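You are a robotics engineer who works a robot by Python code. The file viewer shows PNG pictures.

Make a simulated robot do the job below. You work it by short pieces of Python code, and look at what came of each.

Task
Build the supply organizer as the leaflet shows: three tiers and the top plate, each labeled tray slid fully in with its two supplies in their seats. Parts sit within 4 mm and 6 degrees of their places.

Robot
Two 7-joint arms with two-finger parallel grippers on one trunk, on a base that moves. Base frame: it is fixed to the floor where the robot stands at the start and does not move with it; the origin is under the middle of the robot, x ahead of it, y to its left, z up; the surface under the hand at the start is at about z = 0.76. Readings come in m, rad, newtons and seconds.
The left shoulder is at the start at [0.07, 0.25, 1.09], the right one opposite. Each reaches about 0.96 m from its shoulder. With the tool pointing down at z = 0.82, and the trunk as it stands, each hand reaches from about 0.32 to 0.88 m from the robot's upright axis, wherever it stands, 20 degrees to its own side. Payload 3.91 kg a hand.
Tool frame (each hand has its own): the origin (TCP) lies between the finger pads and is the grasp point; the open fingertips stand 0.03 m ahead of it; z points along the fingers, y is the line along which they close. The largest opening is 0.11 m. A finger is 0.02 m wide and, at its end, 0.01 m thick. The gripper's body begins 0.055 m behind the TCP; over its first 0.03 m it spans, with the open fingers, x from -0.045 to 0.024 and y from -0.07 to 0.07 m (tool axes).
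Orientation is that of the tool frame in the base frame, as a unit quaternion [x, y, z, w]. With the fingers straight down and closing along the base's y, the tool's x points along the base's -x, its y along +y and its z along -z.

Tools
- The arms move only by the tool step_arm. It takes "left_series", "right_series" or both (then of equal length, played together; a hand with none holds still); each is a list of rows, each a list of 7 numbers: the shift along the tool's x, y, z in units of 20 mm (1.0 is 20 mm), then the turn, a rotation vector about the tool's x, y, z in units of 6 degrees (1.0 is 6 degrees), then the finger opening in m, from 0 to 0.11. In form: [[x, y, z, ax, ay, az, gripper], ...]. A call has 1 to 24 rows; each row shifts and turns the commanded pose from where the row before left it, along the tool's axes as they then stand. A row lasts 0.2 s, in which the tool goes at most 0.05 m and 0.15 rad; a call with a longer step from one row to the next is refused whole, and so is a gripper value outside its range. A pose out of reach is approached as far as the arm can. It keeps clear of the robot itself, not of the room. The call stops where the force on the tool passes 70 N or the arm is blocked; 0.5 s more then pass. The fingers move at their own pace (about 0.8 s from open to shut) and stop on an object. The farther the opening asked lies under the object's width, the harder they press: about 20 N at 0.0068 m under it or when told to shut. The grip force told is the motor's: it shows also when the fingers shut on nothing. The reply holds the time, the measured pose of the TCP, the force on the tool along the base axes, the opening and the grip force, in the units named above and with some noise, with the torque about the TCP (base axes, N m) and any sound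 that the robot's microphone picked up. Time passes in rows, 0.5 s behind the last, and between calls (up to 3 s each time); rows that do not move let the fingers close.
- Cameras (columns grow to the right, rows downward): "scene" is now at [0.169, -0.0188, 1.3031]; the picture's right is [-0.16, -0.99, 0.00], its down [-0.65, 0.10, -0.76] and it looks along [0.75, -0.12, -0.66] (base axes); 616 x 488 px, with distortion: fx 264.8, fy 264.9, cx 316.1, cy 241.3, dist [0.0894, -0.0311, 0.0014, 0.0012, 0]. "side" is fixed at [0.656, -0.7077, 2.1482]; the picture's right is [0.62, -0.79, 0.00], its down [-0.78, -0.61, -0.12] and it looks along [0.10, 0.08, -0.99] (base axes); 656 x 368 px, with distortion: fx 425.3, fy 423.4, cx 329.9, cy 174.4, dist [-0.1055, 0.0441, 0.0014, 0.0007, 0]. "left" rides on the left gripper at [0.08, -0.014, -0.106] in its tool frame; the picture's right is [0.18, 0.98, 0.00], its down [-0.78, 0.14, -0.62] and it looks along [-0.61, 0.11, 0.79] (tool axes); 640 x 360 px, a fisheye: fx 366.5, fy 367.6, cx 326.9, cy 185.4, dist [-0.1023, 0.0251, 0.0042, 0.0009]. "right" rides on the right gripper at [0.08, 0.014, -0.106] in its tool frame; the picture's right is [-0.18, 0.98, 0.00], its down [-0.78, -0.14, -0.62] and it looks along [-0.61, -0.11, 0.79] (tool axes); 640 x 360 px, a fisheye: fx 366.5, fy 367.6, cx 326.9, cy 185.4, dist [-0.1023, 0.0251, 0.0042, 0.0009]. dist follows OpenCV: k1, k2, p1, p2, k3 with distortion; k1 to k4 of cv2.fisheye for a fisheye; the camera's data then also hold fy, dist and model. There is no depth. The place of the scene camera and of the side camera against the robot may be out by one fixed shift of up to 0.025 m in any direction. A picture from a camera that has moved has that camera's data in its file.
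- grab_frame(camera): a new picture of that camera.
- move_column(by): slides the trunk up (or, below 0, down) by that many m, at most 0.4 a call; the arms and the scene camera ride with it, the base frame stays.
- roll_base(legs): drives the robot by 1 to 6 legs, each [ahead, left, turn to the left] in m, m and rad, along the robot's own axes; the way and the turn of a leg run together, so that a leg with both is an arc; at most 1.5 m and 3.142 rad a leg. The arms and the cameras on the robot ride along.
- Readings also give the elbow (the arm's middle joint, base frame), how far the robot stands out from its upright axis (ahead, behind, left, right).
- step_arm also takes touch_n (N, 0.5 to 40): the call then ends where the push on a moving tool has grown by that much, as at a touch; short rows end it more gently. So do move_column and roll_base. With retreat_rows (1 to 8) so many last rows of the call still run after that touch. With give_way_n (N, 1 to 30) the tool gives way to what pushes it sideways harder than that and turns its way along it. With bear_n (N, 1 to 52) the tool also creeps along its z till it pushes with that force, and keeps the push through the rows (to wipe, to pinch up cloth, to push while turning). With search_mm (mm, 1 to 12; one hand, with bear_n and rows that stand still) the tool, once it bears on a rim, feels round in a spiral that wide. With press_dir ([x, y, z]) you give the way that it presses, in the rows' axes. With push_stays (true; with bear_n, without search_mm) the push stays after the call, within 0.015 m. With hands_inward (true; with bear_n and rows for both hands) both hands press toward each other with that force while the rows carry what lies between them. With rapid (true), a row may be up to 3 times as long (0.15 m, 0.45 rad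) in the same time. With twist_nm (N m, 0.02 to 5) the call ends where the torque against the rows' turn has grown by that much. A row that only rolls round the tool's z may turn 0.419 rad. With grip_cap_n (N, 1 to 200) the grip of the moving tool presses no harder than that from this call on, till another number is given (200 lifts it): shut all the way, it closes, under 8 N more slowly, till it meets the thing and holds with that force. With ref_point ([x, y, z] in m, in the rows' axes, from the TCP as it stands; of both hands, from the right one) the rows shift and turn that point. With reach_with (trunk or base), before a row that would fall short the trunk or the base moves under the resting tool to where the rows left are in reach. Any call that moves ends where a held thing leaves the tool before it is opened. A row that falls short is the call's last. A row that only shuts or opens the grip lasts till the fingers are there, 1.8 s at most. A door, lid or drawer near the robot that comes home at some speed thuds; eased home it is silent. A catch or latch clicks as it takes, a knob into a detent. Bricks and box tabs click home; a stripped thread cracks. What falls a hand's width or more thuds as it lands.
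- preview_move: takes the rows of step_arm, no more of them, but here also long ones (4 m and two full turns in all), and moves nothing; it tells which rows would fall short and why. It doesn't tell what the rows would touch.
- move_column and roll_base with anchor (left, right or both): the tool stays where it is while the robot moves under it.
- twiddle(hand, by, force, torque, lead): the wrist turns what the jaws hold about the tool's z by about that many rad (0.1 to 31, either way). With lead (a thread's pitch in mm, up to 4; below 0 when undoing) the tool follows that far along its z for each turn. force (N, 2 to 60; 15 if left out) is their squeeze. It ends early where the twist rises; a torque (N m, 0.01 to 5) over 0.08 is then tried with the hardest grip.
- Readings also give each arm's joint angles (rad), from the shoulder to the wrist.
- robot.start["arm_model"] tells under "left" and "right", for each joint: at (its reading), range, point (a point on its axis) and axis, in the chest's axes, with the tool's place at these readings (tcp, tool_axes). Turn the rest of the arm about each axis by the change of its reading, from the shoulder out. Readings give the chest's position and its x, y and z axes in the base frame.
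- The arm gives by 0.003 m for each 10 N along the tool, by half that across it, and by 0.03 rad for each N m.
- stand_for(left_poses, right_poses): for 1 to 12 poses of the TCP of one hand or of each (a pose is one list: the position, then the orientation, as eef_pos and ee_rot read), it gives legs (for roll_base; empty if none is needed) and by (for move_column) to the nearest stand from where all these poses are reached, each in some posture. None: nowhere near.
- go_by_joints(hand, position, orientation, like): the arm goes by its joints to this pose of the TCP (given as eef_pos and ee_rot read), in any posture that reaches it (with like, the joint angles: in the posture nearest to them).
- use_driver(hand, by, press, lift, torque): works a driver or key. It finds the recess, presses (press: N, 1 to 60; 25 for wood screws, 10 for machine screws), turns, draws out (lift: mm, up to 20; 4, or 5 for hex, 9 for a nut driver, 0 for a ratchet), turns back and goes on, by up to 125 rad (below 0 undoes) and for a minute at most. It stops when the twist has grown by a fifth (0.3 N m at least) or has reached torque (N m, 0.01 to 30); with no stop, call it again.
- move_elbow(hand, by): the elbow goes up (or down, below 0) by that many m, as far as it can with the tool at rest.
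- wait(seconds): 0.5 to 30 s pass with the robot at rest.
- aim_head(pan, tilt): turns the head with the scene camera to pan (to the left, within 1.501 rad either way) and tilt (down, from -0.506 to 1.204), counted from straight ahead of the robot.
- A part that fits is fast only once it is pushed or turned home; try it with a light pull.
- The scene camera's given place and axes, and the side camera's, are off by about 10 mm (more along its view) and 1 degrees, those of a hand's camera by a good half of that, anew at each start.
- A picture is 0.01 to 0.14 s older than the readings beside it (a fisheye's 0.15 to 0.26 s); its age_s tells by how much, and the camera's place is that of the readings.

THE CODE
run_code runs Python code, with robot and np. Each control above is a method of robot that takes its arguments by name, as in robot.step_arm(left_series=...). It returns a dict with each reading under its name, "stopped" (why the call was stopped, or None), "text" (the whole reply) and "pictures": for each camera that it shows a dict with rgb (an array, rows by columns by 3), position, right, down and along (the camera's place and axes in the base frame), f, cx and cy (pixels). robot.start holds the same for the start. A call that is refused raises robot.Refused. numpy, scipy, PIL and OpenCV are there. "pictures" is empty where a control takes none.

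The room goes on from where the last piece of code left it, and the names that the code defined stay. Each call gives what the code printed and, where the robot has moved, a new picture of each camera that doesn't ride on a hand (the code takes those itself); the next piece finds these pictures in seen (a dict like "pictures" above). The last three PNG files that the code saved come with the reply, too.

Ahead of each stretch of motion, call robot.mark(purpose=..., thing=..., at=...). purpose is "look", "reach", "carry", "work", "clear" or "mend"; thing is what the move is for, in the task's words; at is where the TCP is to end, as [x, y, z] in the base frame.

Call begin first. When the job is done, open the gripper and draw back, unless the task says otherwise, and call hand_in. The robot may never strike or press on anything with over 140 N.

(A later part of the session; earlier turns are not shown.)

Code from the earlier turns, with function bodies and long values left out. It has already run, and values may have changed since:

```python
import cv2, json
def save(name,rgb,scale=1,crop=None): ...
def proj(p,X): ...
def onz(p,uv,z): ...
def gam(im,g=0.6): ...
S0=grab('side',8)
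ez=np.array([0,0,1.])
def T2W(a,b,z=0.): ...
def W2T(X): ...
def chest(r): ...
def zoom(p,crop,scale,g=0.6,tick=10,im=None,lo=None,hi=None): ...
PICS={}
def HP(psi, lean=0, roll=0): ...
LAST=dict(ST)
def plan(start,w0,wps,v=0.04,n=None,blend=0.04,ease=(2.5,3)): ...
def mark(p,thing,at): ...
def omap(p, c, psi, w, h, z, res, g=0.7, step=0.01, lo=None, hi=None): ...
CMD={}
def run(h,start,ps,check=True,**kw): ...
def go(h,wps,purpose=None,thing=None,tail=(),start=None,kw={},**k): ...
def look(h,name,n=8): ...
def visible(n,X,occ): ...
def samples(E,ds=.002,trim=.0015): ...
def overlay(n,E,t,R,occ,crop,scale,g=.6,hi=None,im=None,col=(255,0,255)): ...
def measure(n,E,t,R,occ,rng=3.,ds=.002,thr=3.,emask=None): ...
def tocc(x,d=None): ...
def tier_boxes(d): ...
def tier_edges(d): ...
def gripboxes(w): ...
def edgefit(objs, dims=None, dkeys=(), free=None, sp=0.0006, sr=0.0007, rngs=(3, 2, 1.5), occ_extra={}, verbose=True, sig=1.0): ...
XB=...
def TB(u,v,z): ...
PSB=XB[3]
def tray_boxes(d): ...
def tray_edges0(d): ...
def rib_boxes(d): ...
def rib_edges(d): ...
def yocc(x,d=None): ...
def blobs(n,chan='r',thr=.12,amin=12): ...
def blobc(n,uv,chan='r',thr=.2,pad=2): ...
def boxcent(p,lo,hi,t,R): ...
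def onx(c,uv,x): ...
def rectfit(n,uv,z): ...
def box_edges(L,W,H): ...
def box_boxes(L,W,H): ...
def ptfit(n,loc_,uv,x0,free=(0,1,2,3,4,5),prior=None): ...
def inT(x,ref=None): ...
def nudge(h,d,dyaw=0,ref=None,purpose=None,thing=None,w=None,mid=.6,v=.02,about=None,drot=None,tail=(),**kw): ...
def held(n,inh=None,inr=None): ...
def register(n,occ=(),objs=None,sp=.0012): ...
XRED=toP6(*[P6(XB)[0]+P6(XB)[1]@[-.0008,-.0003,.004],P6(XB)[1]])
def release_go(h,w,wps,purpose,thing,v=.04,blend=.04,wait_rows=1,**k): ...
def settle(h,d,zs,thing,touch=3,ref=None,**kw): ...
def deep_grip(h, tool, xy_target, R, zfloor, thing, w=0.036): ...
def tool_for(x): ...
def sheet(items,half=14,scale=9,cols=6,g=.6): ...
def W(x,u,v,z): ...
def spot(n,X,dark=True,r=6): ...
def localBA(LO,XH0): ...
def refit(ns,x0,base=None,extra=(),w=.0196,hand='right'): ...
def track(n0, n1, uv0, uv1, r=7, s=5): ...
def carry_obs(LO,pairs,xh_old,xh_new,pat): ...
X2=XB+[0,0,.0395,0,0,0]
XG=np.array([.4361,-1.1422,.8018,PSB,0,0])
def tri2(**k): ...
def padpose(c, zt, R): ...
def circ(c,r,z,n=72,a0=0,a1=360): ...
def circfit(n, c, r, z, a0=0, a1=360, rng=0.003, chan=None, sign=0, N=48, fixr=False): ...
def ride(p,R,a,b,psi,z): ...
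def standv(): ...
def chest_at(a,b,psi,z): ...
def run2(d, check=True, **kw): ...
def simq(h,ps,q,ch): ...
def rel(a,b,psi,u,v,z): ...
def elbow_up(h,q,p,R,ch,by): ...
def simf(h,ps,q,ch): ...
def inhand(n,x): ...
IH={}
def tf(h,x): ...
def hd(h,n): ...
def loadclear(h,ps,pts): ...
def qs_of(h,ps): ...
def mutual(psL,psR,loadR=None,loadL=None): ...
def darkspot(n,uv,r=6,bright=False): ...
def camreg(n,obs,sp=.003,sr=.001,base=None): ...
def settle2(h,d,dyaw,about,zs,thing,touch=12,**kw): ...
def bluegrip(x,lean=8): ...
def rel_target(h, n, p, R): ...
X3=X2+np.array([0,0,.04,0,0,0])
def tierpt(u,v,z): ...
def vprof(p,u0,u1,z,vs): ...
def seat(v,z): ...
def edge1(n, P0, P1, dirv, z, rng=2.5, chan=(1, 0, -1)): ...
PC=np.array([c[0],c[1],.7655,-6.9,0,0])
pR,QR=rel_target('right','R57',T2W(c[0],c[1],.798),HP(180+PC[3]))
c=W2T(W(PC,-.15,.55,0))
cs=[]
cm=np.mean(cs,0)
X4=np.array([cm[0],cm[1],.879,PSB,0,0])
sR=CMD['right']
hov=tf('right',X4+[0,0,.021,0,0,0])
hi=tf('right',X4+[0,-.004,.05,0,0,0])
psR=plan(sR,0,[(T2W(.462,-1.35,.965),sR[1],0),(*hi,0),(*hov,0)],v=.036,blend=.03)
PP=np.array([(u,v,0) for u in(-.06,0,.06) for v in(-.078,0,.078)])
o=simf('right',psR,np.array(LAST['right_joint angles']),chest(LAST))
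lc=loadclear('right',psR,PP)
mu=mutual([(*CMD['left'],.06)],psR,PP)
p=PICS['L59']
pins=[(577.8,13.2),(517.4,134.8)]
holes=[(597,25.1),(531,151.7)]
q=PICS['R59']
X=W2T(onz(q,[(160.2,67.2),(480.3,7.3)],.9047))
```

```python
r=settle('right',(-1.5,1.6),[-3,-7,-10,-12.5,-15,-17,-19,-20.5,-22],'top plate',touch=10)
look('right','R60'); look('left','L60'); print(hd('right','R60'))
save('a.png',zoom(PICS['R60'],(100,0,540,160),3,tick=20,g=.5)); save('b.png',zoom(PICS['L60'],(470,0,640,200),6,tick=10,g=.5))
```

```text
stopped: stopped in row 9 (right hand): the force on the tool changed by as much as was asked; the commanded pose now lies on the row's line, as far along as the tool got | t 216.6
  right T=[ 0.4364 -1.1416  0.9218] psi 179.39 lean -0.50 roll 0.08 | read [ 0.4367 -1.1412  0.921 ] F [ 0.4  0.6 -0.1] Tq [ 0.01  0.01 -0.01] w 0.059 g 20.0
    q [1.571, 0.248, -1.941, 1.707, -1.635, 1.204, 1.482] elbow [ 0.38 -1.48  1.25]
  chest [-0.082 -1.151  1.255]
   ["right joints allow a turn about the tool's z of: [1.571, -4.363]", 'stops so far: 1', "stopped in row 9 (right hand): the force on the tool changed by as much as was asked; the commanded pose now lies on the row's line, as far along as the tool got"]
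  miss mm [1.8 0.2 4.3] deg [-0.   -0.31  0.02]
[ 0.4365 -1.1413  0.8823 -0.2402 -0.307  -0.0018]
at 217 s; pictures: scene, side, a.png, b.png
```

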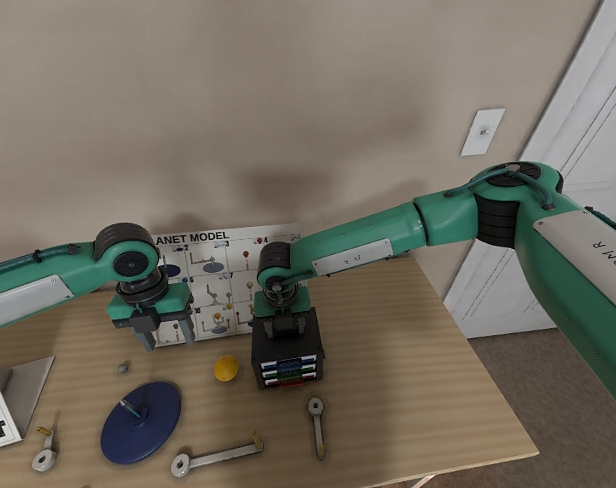

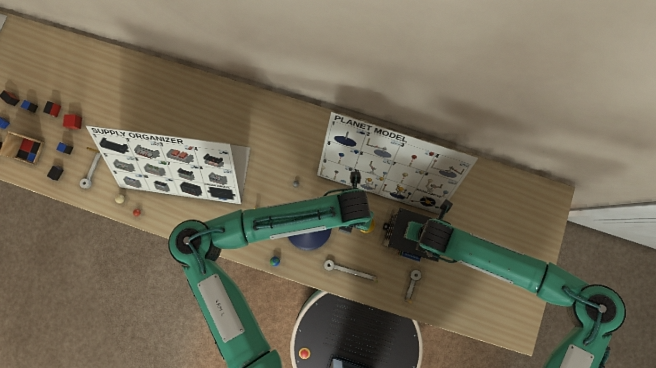

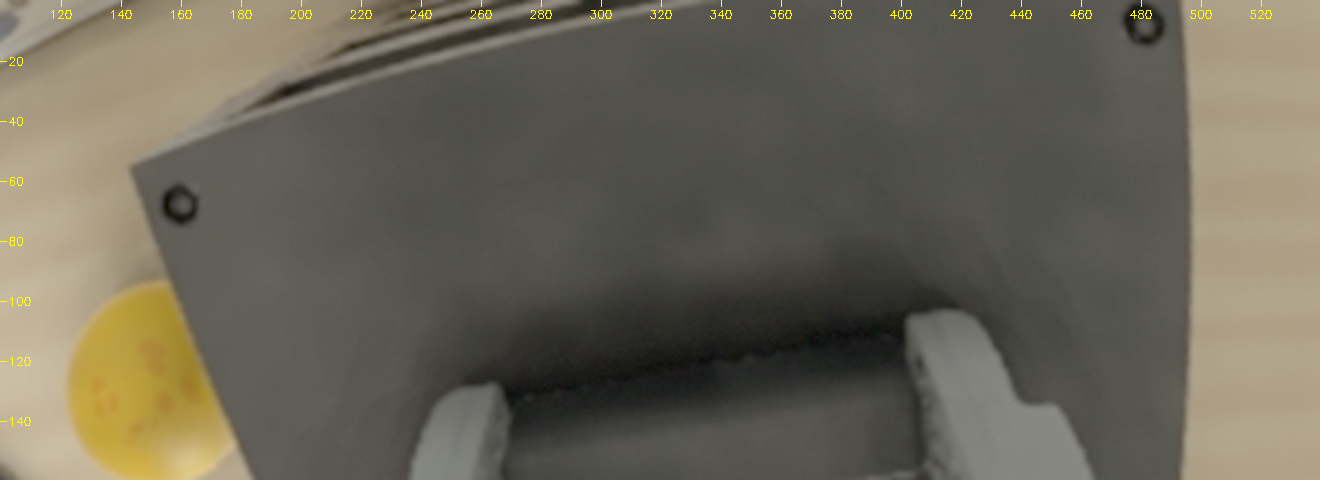

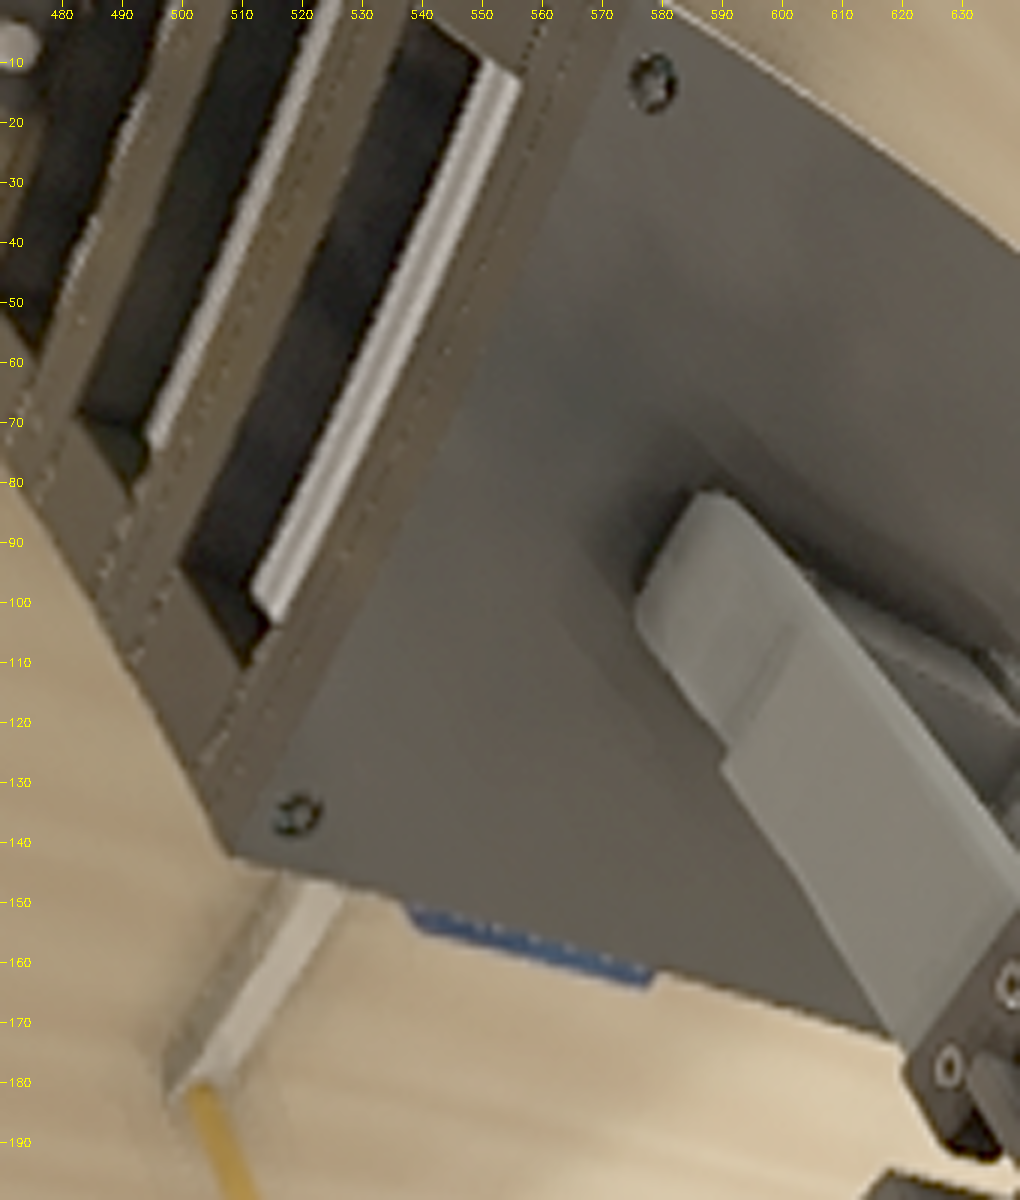

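```python
r=release_go('right',.076,lambda t,R:[(t+ez*.05,R,.076),(T2W(.40,-1.36,1.02),R,.076)],'clear','top plate',v=.036,blend=.035,wait_rows=2)
look('right','R61'); look('left','L61'); look('scene','C61'); look('side','S61')
save('a.png',zoom(PICS['R61'],(20,0,300,240),4.5,tick=20,g=.55)); save('b.png',zoom(PICS['L61'],(440,0,640,200),5,tick=20,g=.55))
fr=np.mean([robot.grab_frame(camera='scene')['pictures']['scene']['rgb'].astype(float) for _ in range(6)],0); p=dict(PICS['C61']); p['rgb']=fr.astype(np.uint8)
save('c.png',zoom(p,(235,295,340,400),9,tick=20,g=.6))
```

```text
stopped: None | t 219.8
  right T=[ 0.3998 -1.361   1.0196] psi 179.42 lean -0.43 roll 0.05 | read [ 0.3999 -1.3608  1.0183] F [-0.9 -0.3  0. ] Tq [ 0.01 -0.01  0.  ] w 0.0764 g 0.1
    q [1.778, 0.85, -1.943, 2.108, -1.573, 1.314, 1.244] elbow [ 0.25 -1.69  1.31]
  chest [-0.084 -1.152  1.255]
   ["right joints allow a turn about the tool's z of: [1.745, -4.189]", 'stops so far: 1']
  miss mm [-0.2 -1.  -0.4] deg [0.03 0.07 0.03]
at 220 s; pictures: scene, side, a.png, b.png, c.png
```

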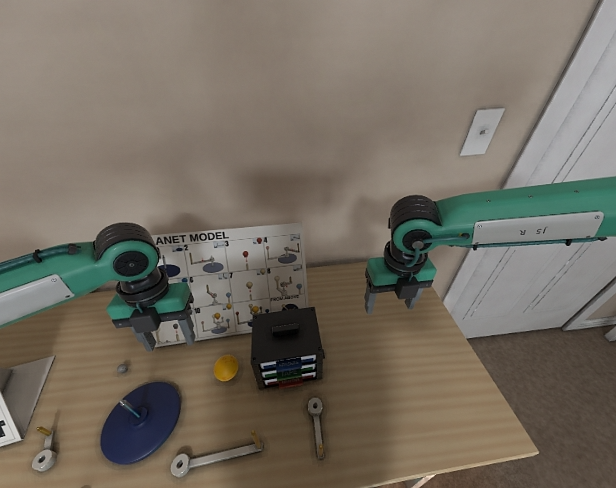

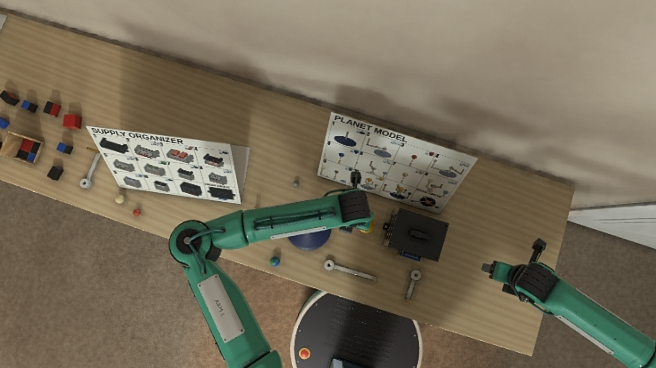

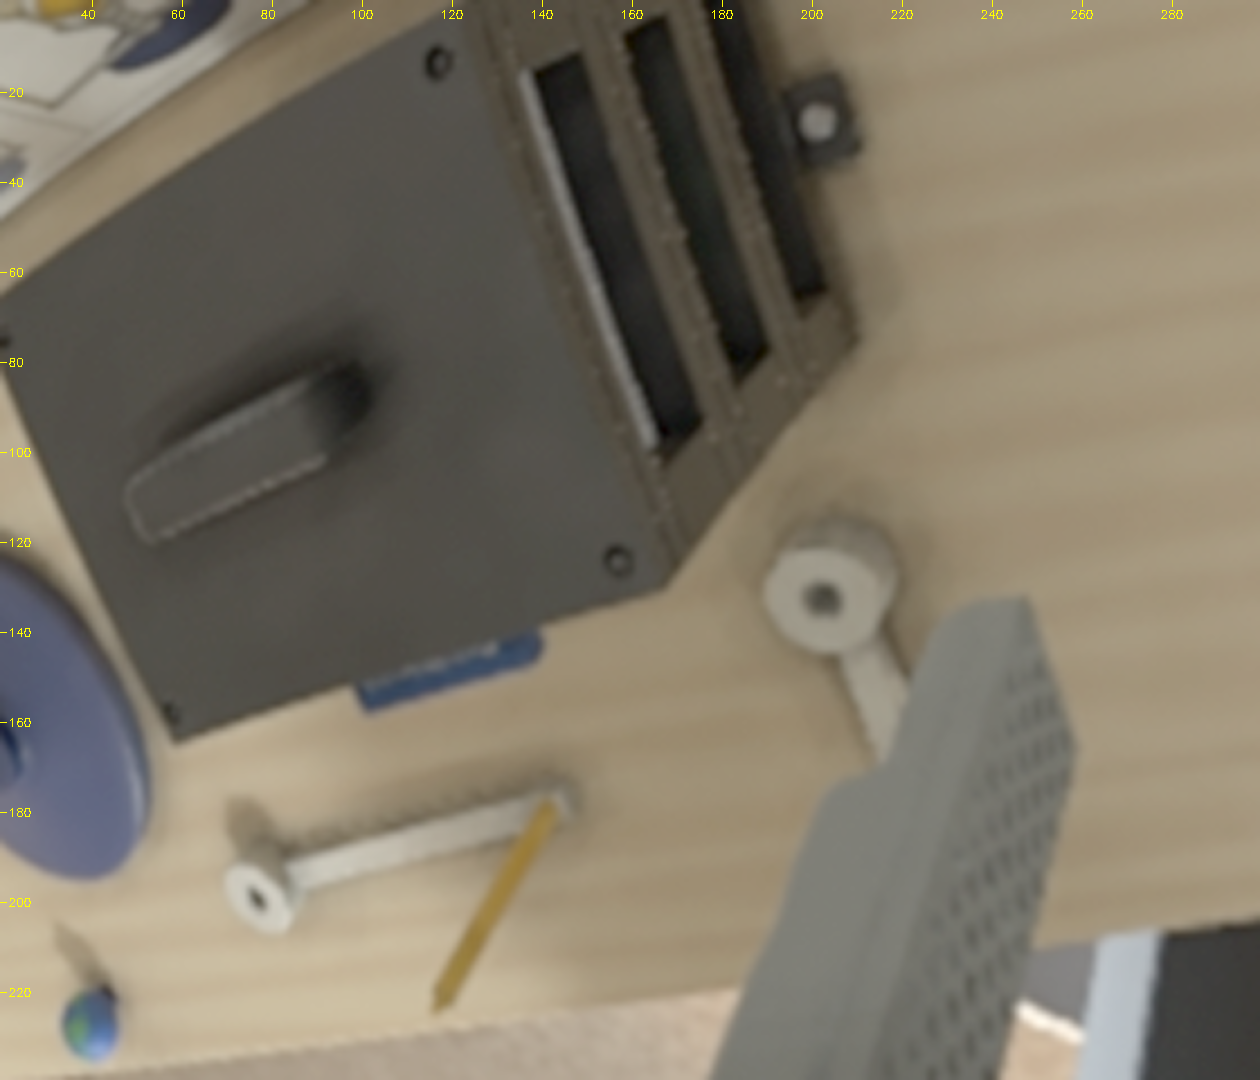

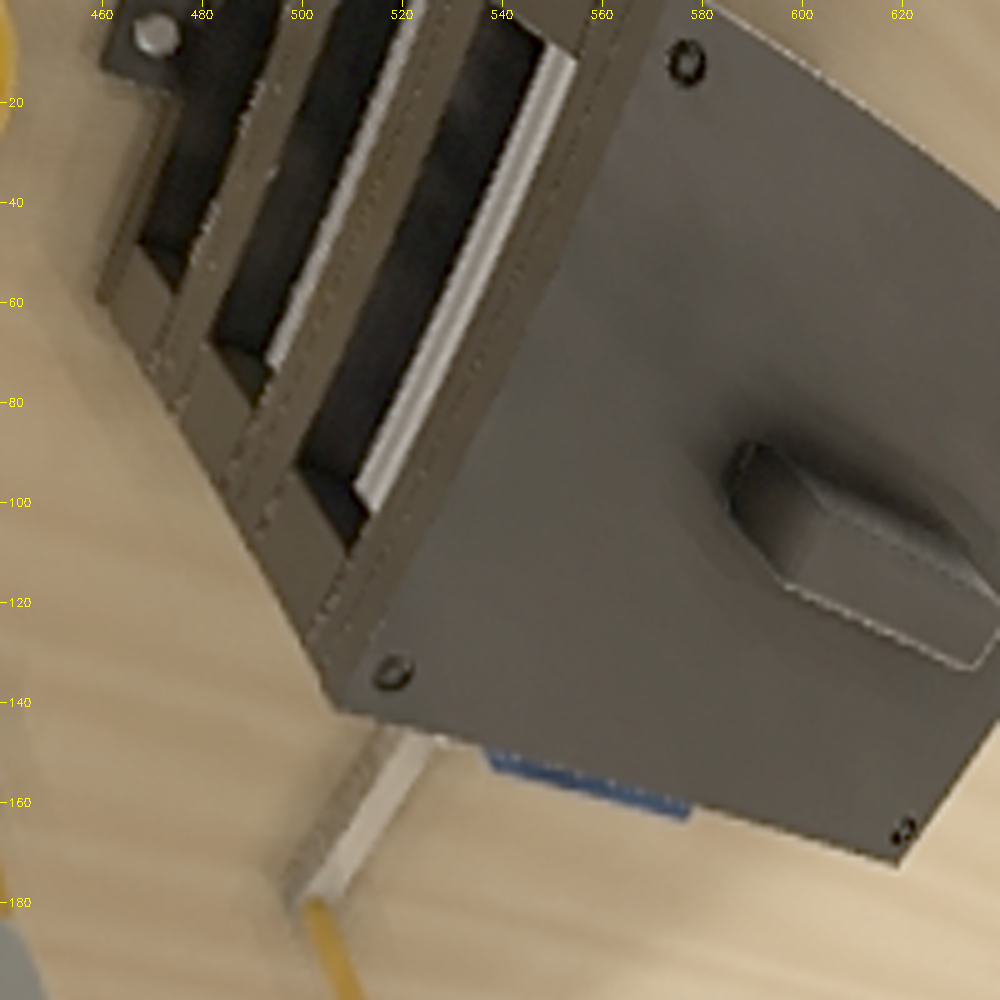

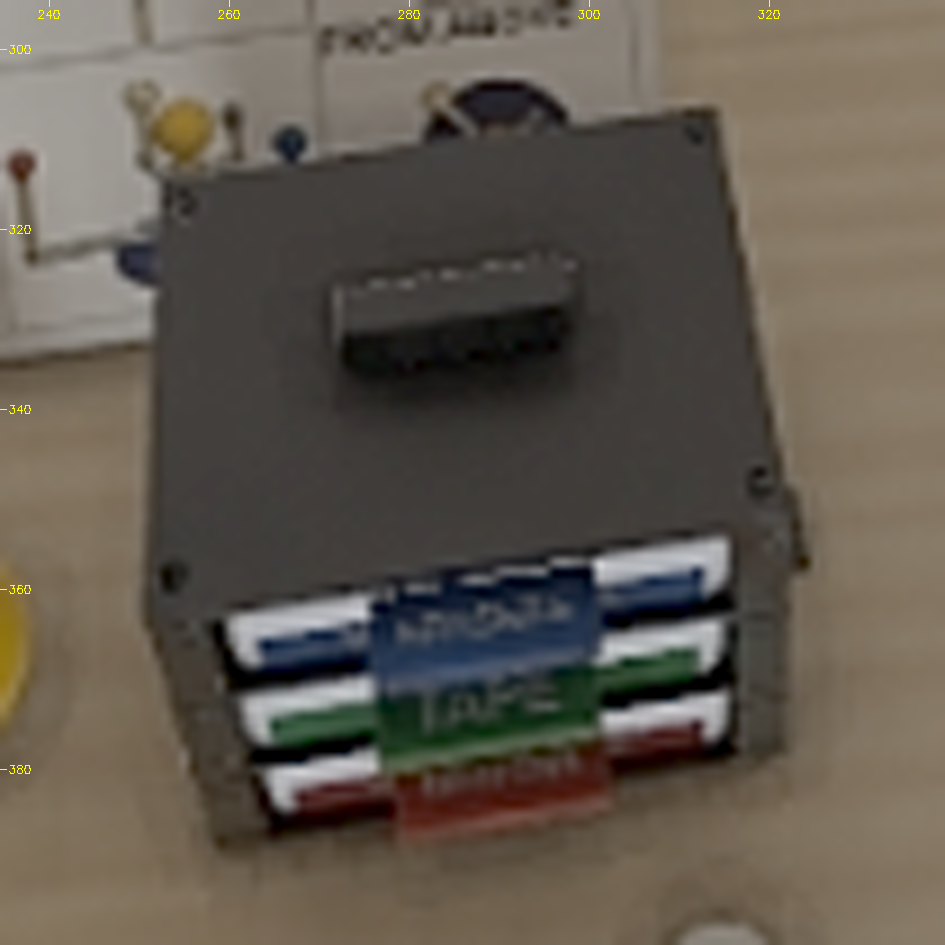

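```python
p=dict(PICS['C61']); p['rgb']=fr.astype(np.uint8); crop=(245,345,330,395); sc=14
# shift the model so that the plate's pins match, then draw each tray's nominal front lines
pp=[(254.3,358.5),(319,347.8),(255,317),(312,309)]; PW_=[W(X3,-50.6,70.5,47),W(X3,-50.6,-70.5,47),W(X3,50.6,70.5,47),W(X3,50.6,-70.5,47)]
sh=(np.array(pp)-proj(p,np.array(PW_))).mean(0); print('px shift',sh.round(2))
im=zoom(p,crop,sc,g=.6,tick=0)
for x in(XB,X2,X3):
    for (u,z,v0,v1) in((-55.3,4,-55,-32),(-55.3,4,32,55),(-74,18,-27,27)):
        for q in (proj(p,np.array([W(x,u,v,z) for v in np.linspace(v0,v1,14)]))+sh-crop[:2]+.5)*sc-.5: cv2.circle(im,(int(q[0]),int(q[1])),2,(255,0,255),-1)
save('a.png',im)
save('b.png',np.vstack([gam(PICS['S0']['rgb'] if 'S0' in PICS else S0['rgb'],.8),gam(PICS['S61']['rgb'],.8)]),1.8)
```

```text
px shift [-0.39 -0.79]
at 220 s; pictures: a.png, b.png
```

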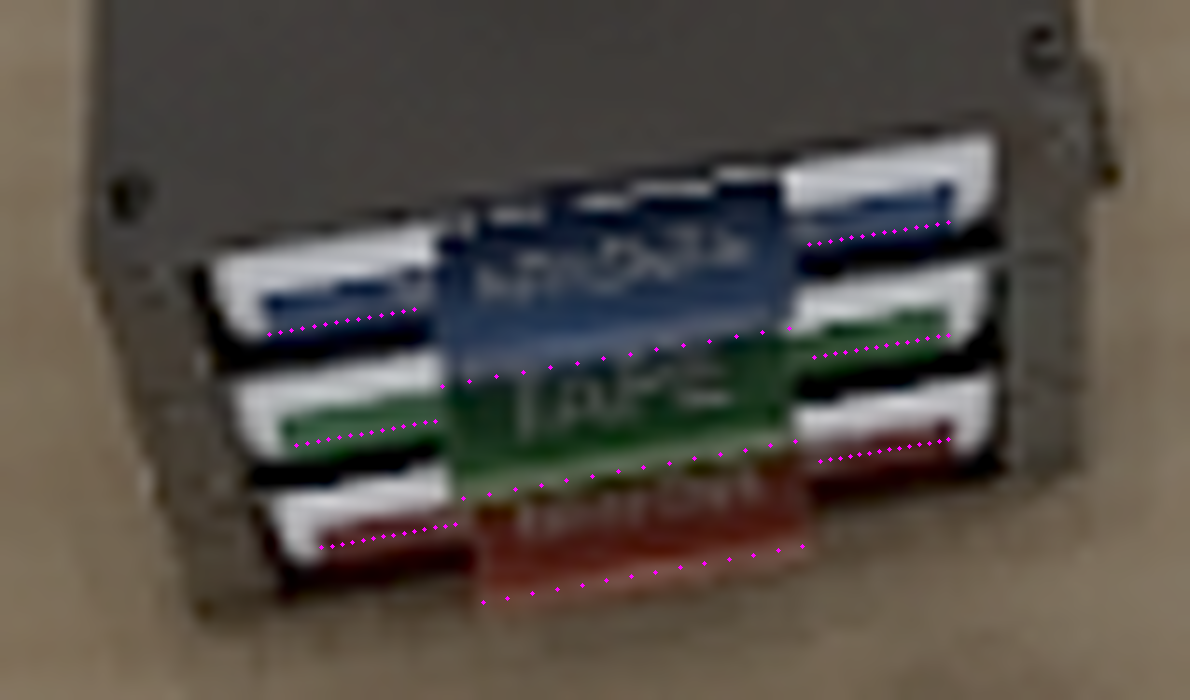

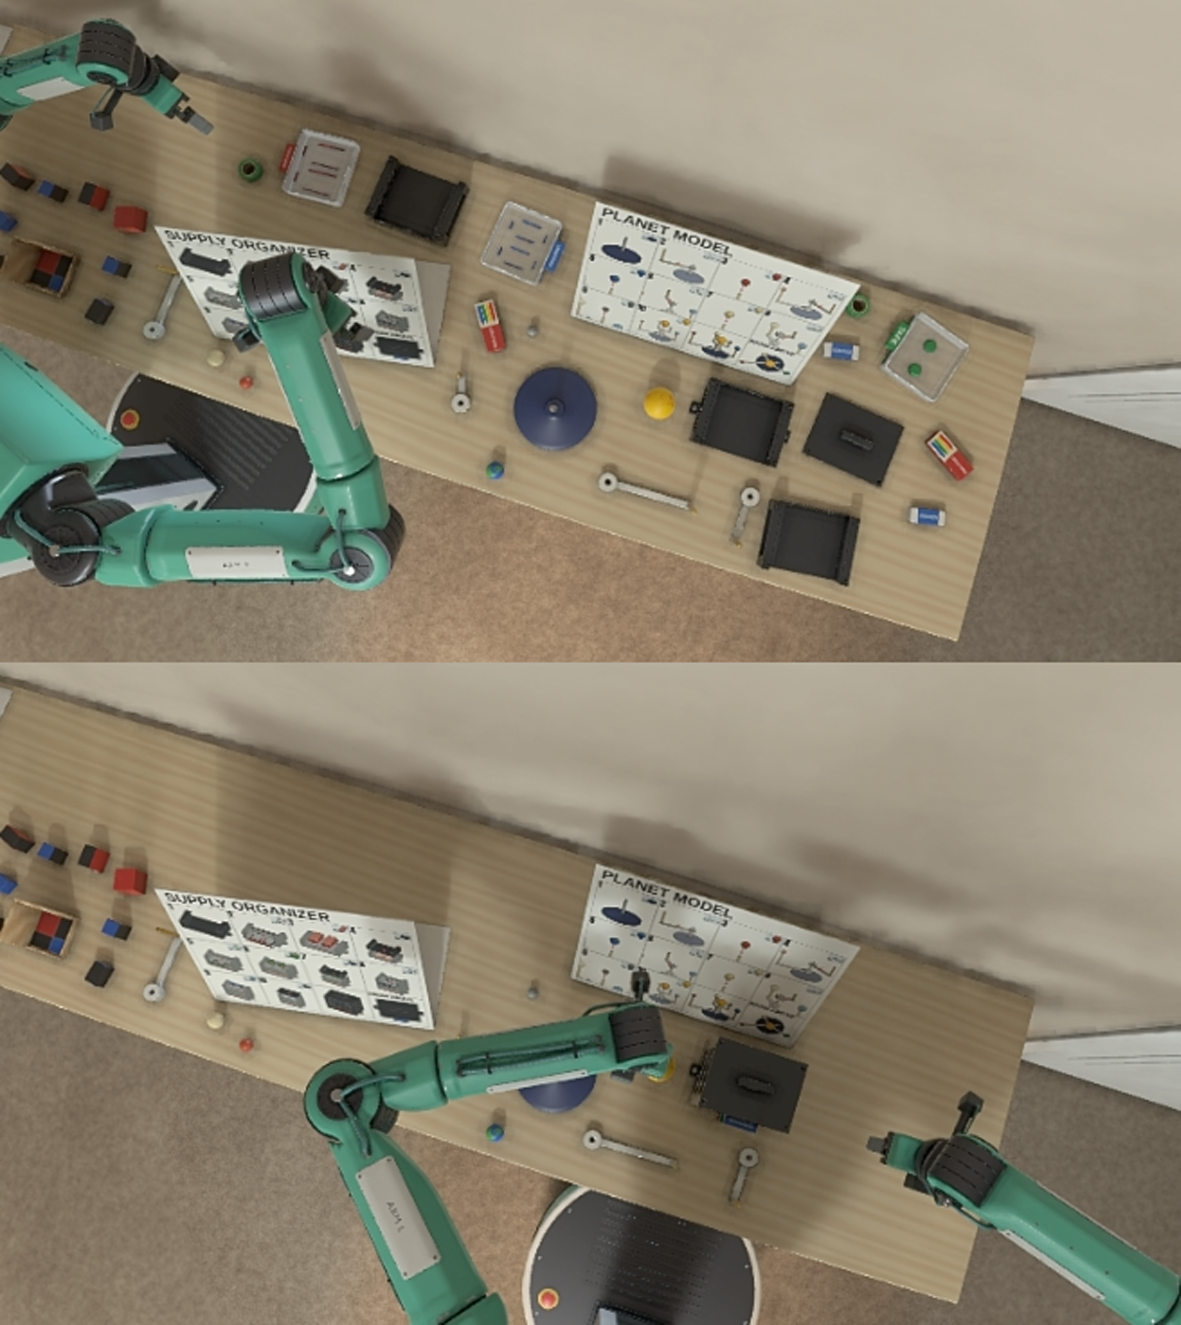

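```python
c=W2T(W(XB,-65,0,0))[:2]
rows=[]
for n in('R29','L30','L43'):
    if n=='R29': register(n,[yocc(XG),yocc(XRED)],[XB,X2],sp=.002)
    else: register(n,[yocc(XG),yocc(XRED)],[XB,X2],sp=.002)
    rows.append(np.hstack([omap(PICS[n],c,PSB,.16,.06,z,.00024,g=.7) for z in(.7623+.027,.8023+.027)]))
save('a.png',np.vstack(rows))
p=dict(PICS['C61']); p['rgb']=fr.astype(np.uint8); im=zoom(p,crop,sc,g=.5,tick=0)
for x in(XB,X2,X3):
    E=np.array([W(x,-59.4,v,z) for v in(-77.6,77.6) for z in(0,20)]+[W(x,-59.4,v,0) for v in np.linspace(-77,77,30)])
    for q in (proj(p,E)+sh-crop[:2]+.5)*sc-.5: cv2.circle(im,(int(q[0]),int(q[1])),2,(0,255,255),-1)
save('b.png',im)
```

```text
{}
pose [ 0.4365 -1.142   0.7583 -0.257   0.      0.    ] +- [0.]
pose [ 0.4365 -1.142   0.7983 -0.257   0.      0.    ] +- [0.]
   0 R29 113 rms 0.30 [-3.   0.4 -0.3]
   1 R29 67 rms 0.38 [-3.   0.4 -0.3]
{}
pose [ 0.4365 -1.142   0.7583 -0.257   0.      0.    ] +- [0.]
pose [ 0.4365 -1.142   0.7983 -0.257   0.      0.    ] +- [0.]
   0 L30 272 rms 0.45 [ 0.1 -0.8 -2.2]
   1 L30 406 rms 0.43 [ 0.1 -0.8 -2.2]
{}
pose [ 0.4365 -1.142   0.7583 -0.257   0.      0.    ] +- [0.]
pose [ 0.4365 -1.142   0.7983 -0.257   0.      0.    ] +- [0.]
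   0 L43 134 rms 0.38 [ 1.9  0.3 -1.5]
   1 L43 187 rms 0.57 [ 1.9  0.3 -1.5]
at 220 s; pictures: a.png, b.png
```

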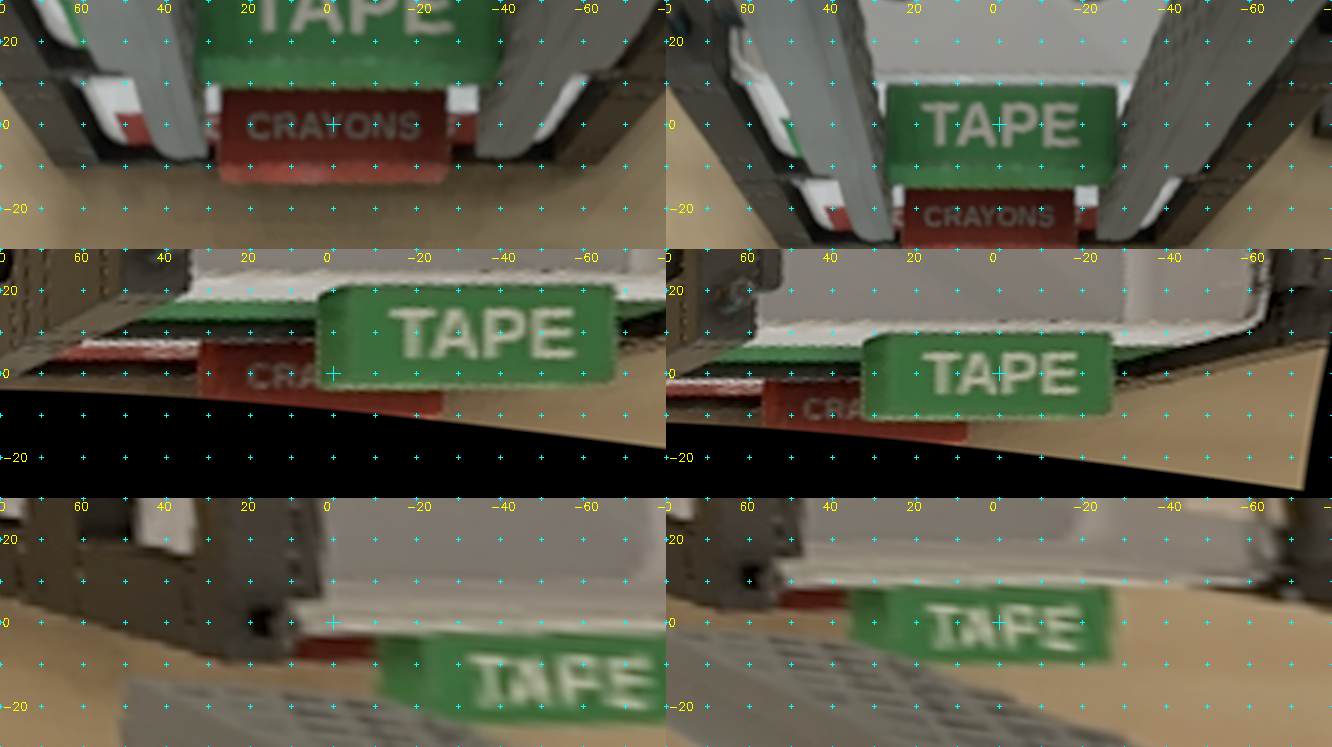

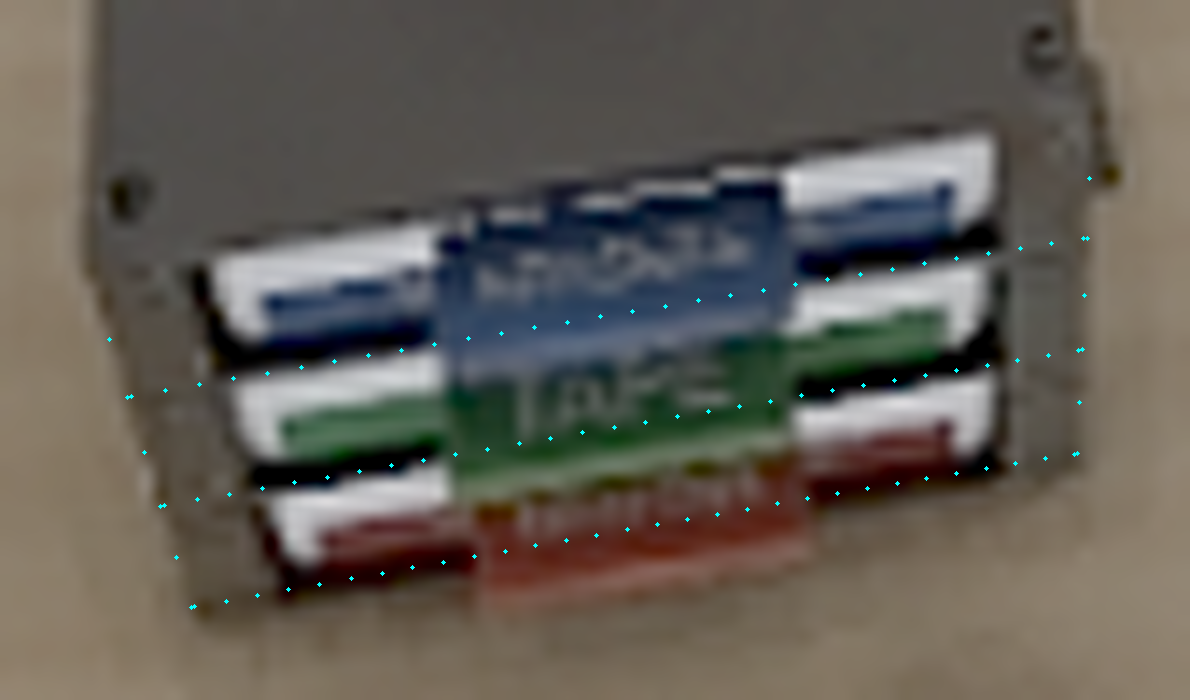

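Request:
hand_in()

```text
Handed in.
```

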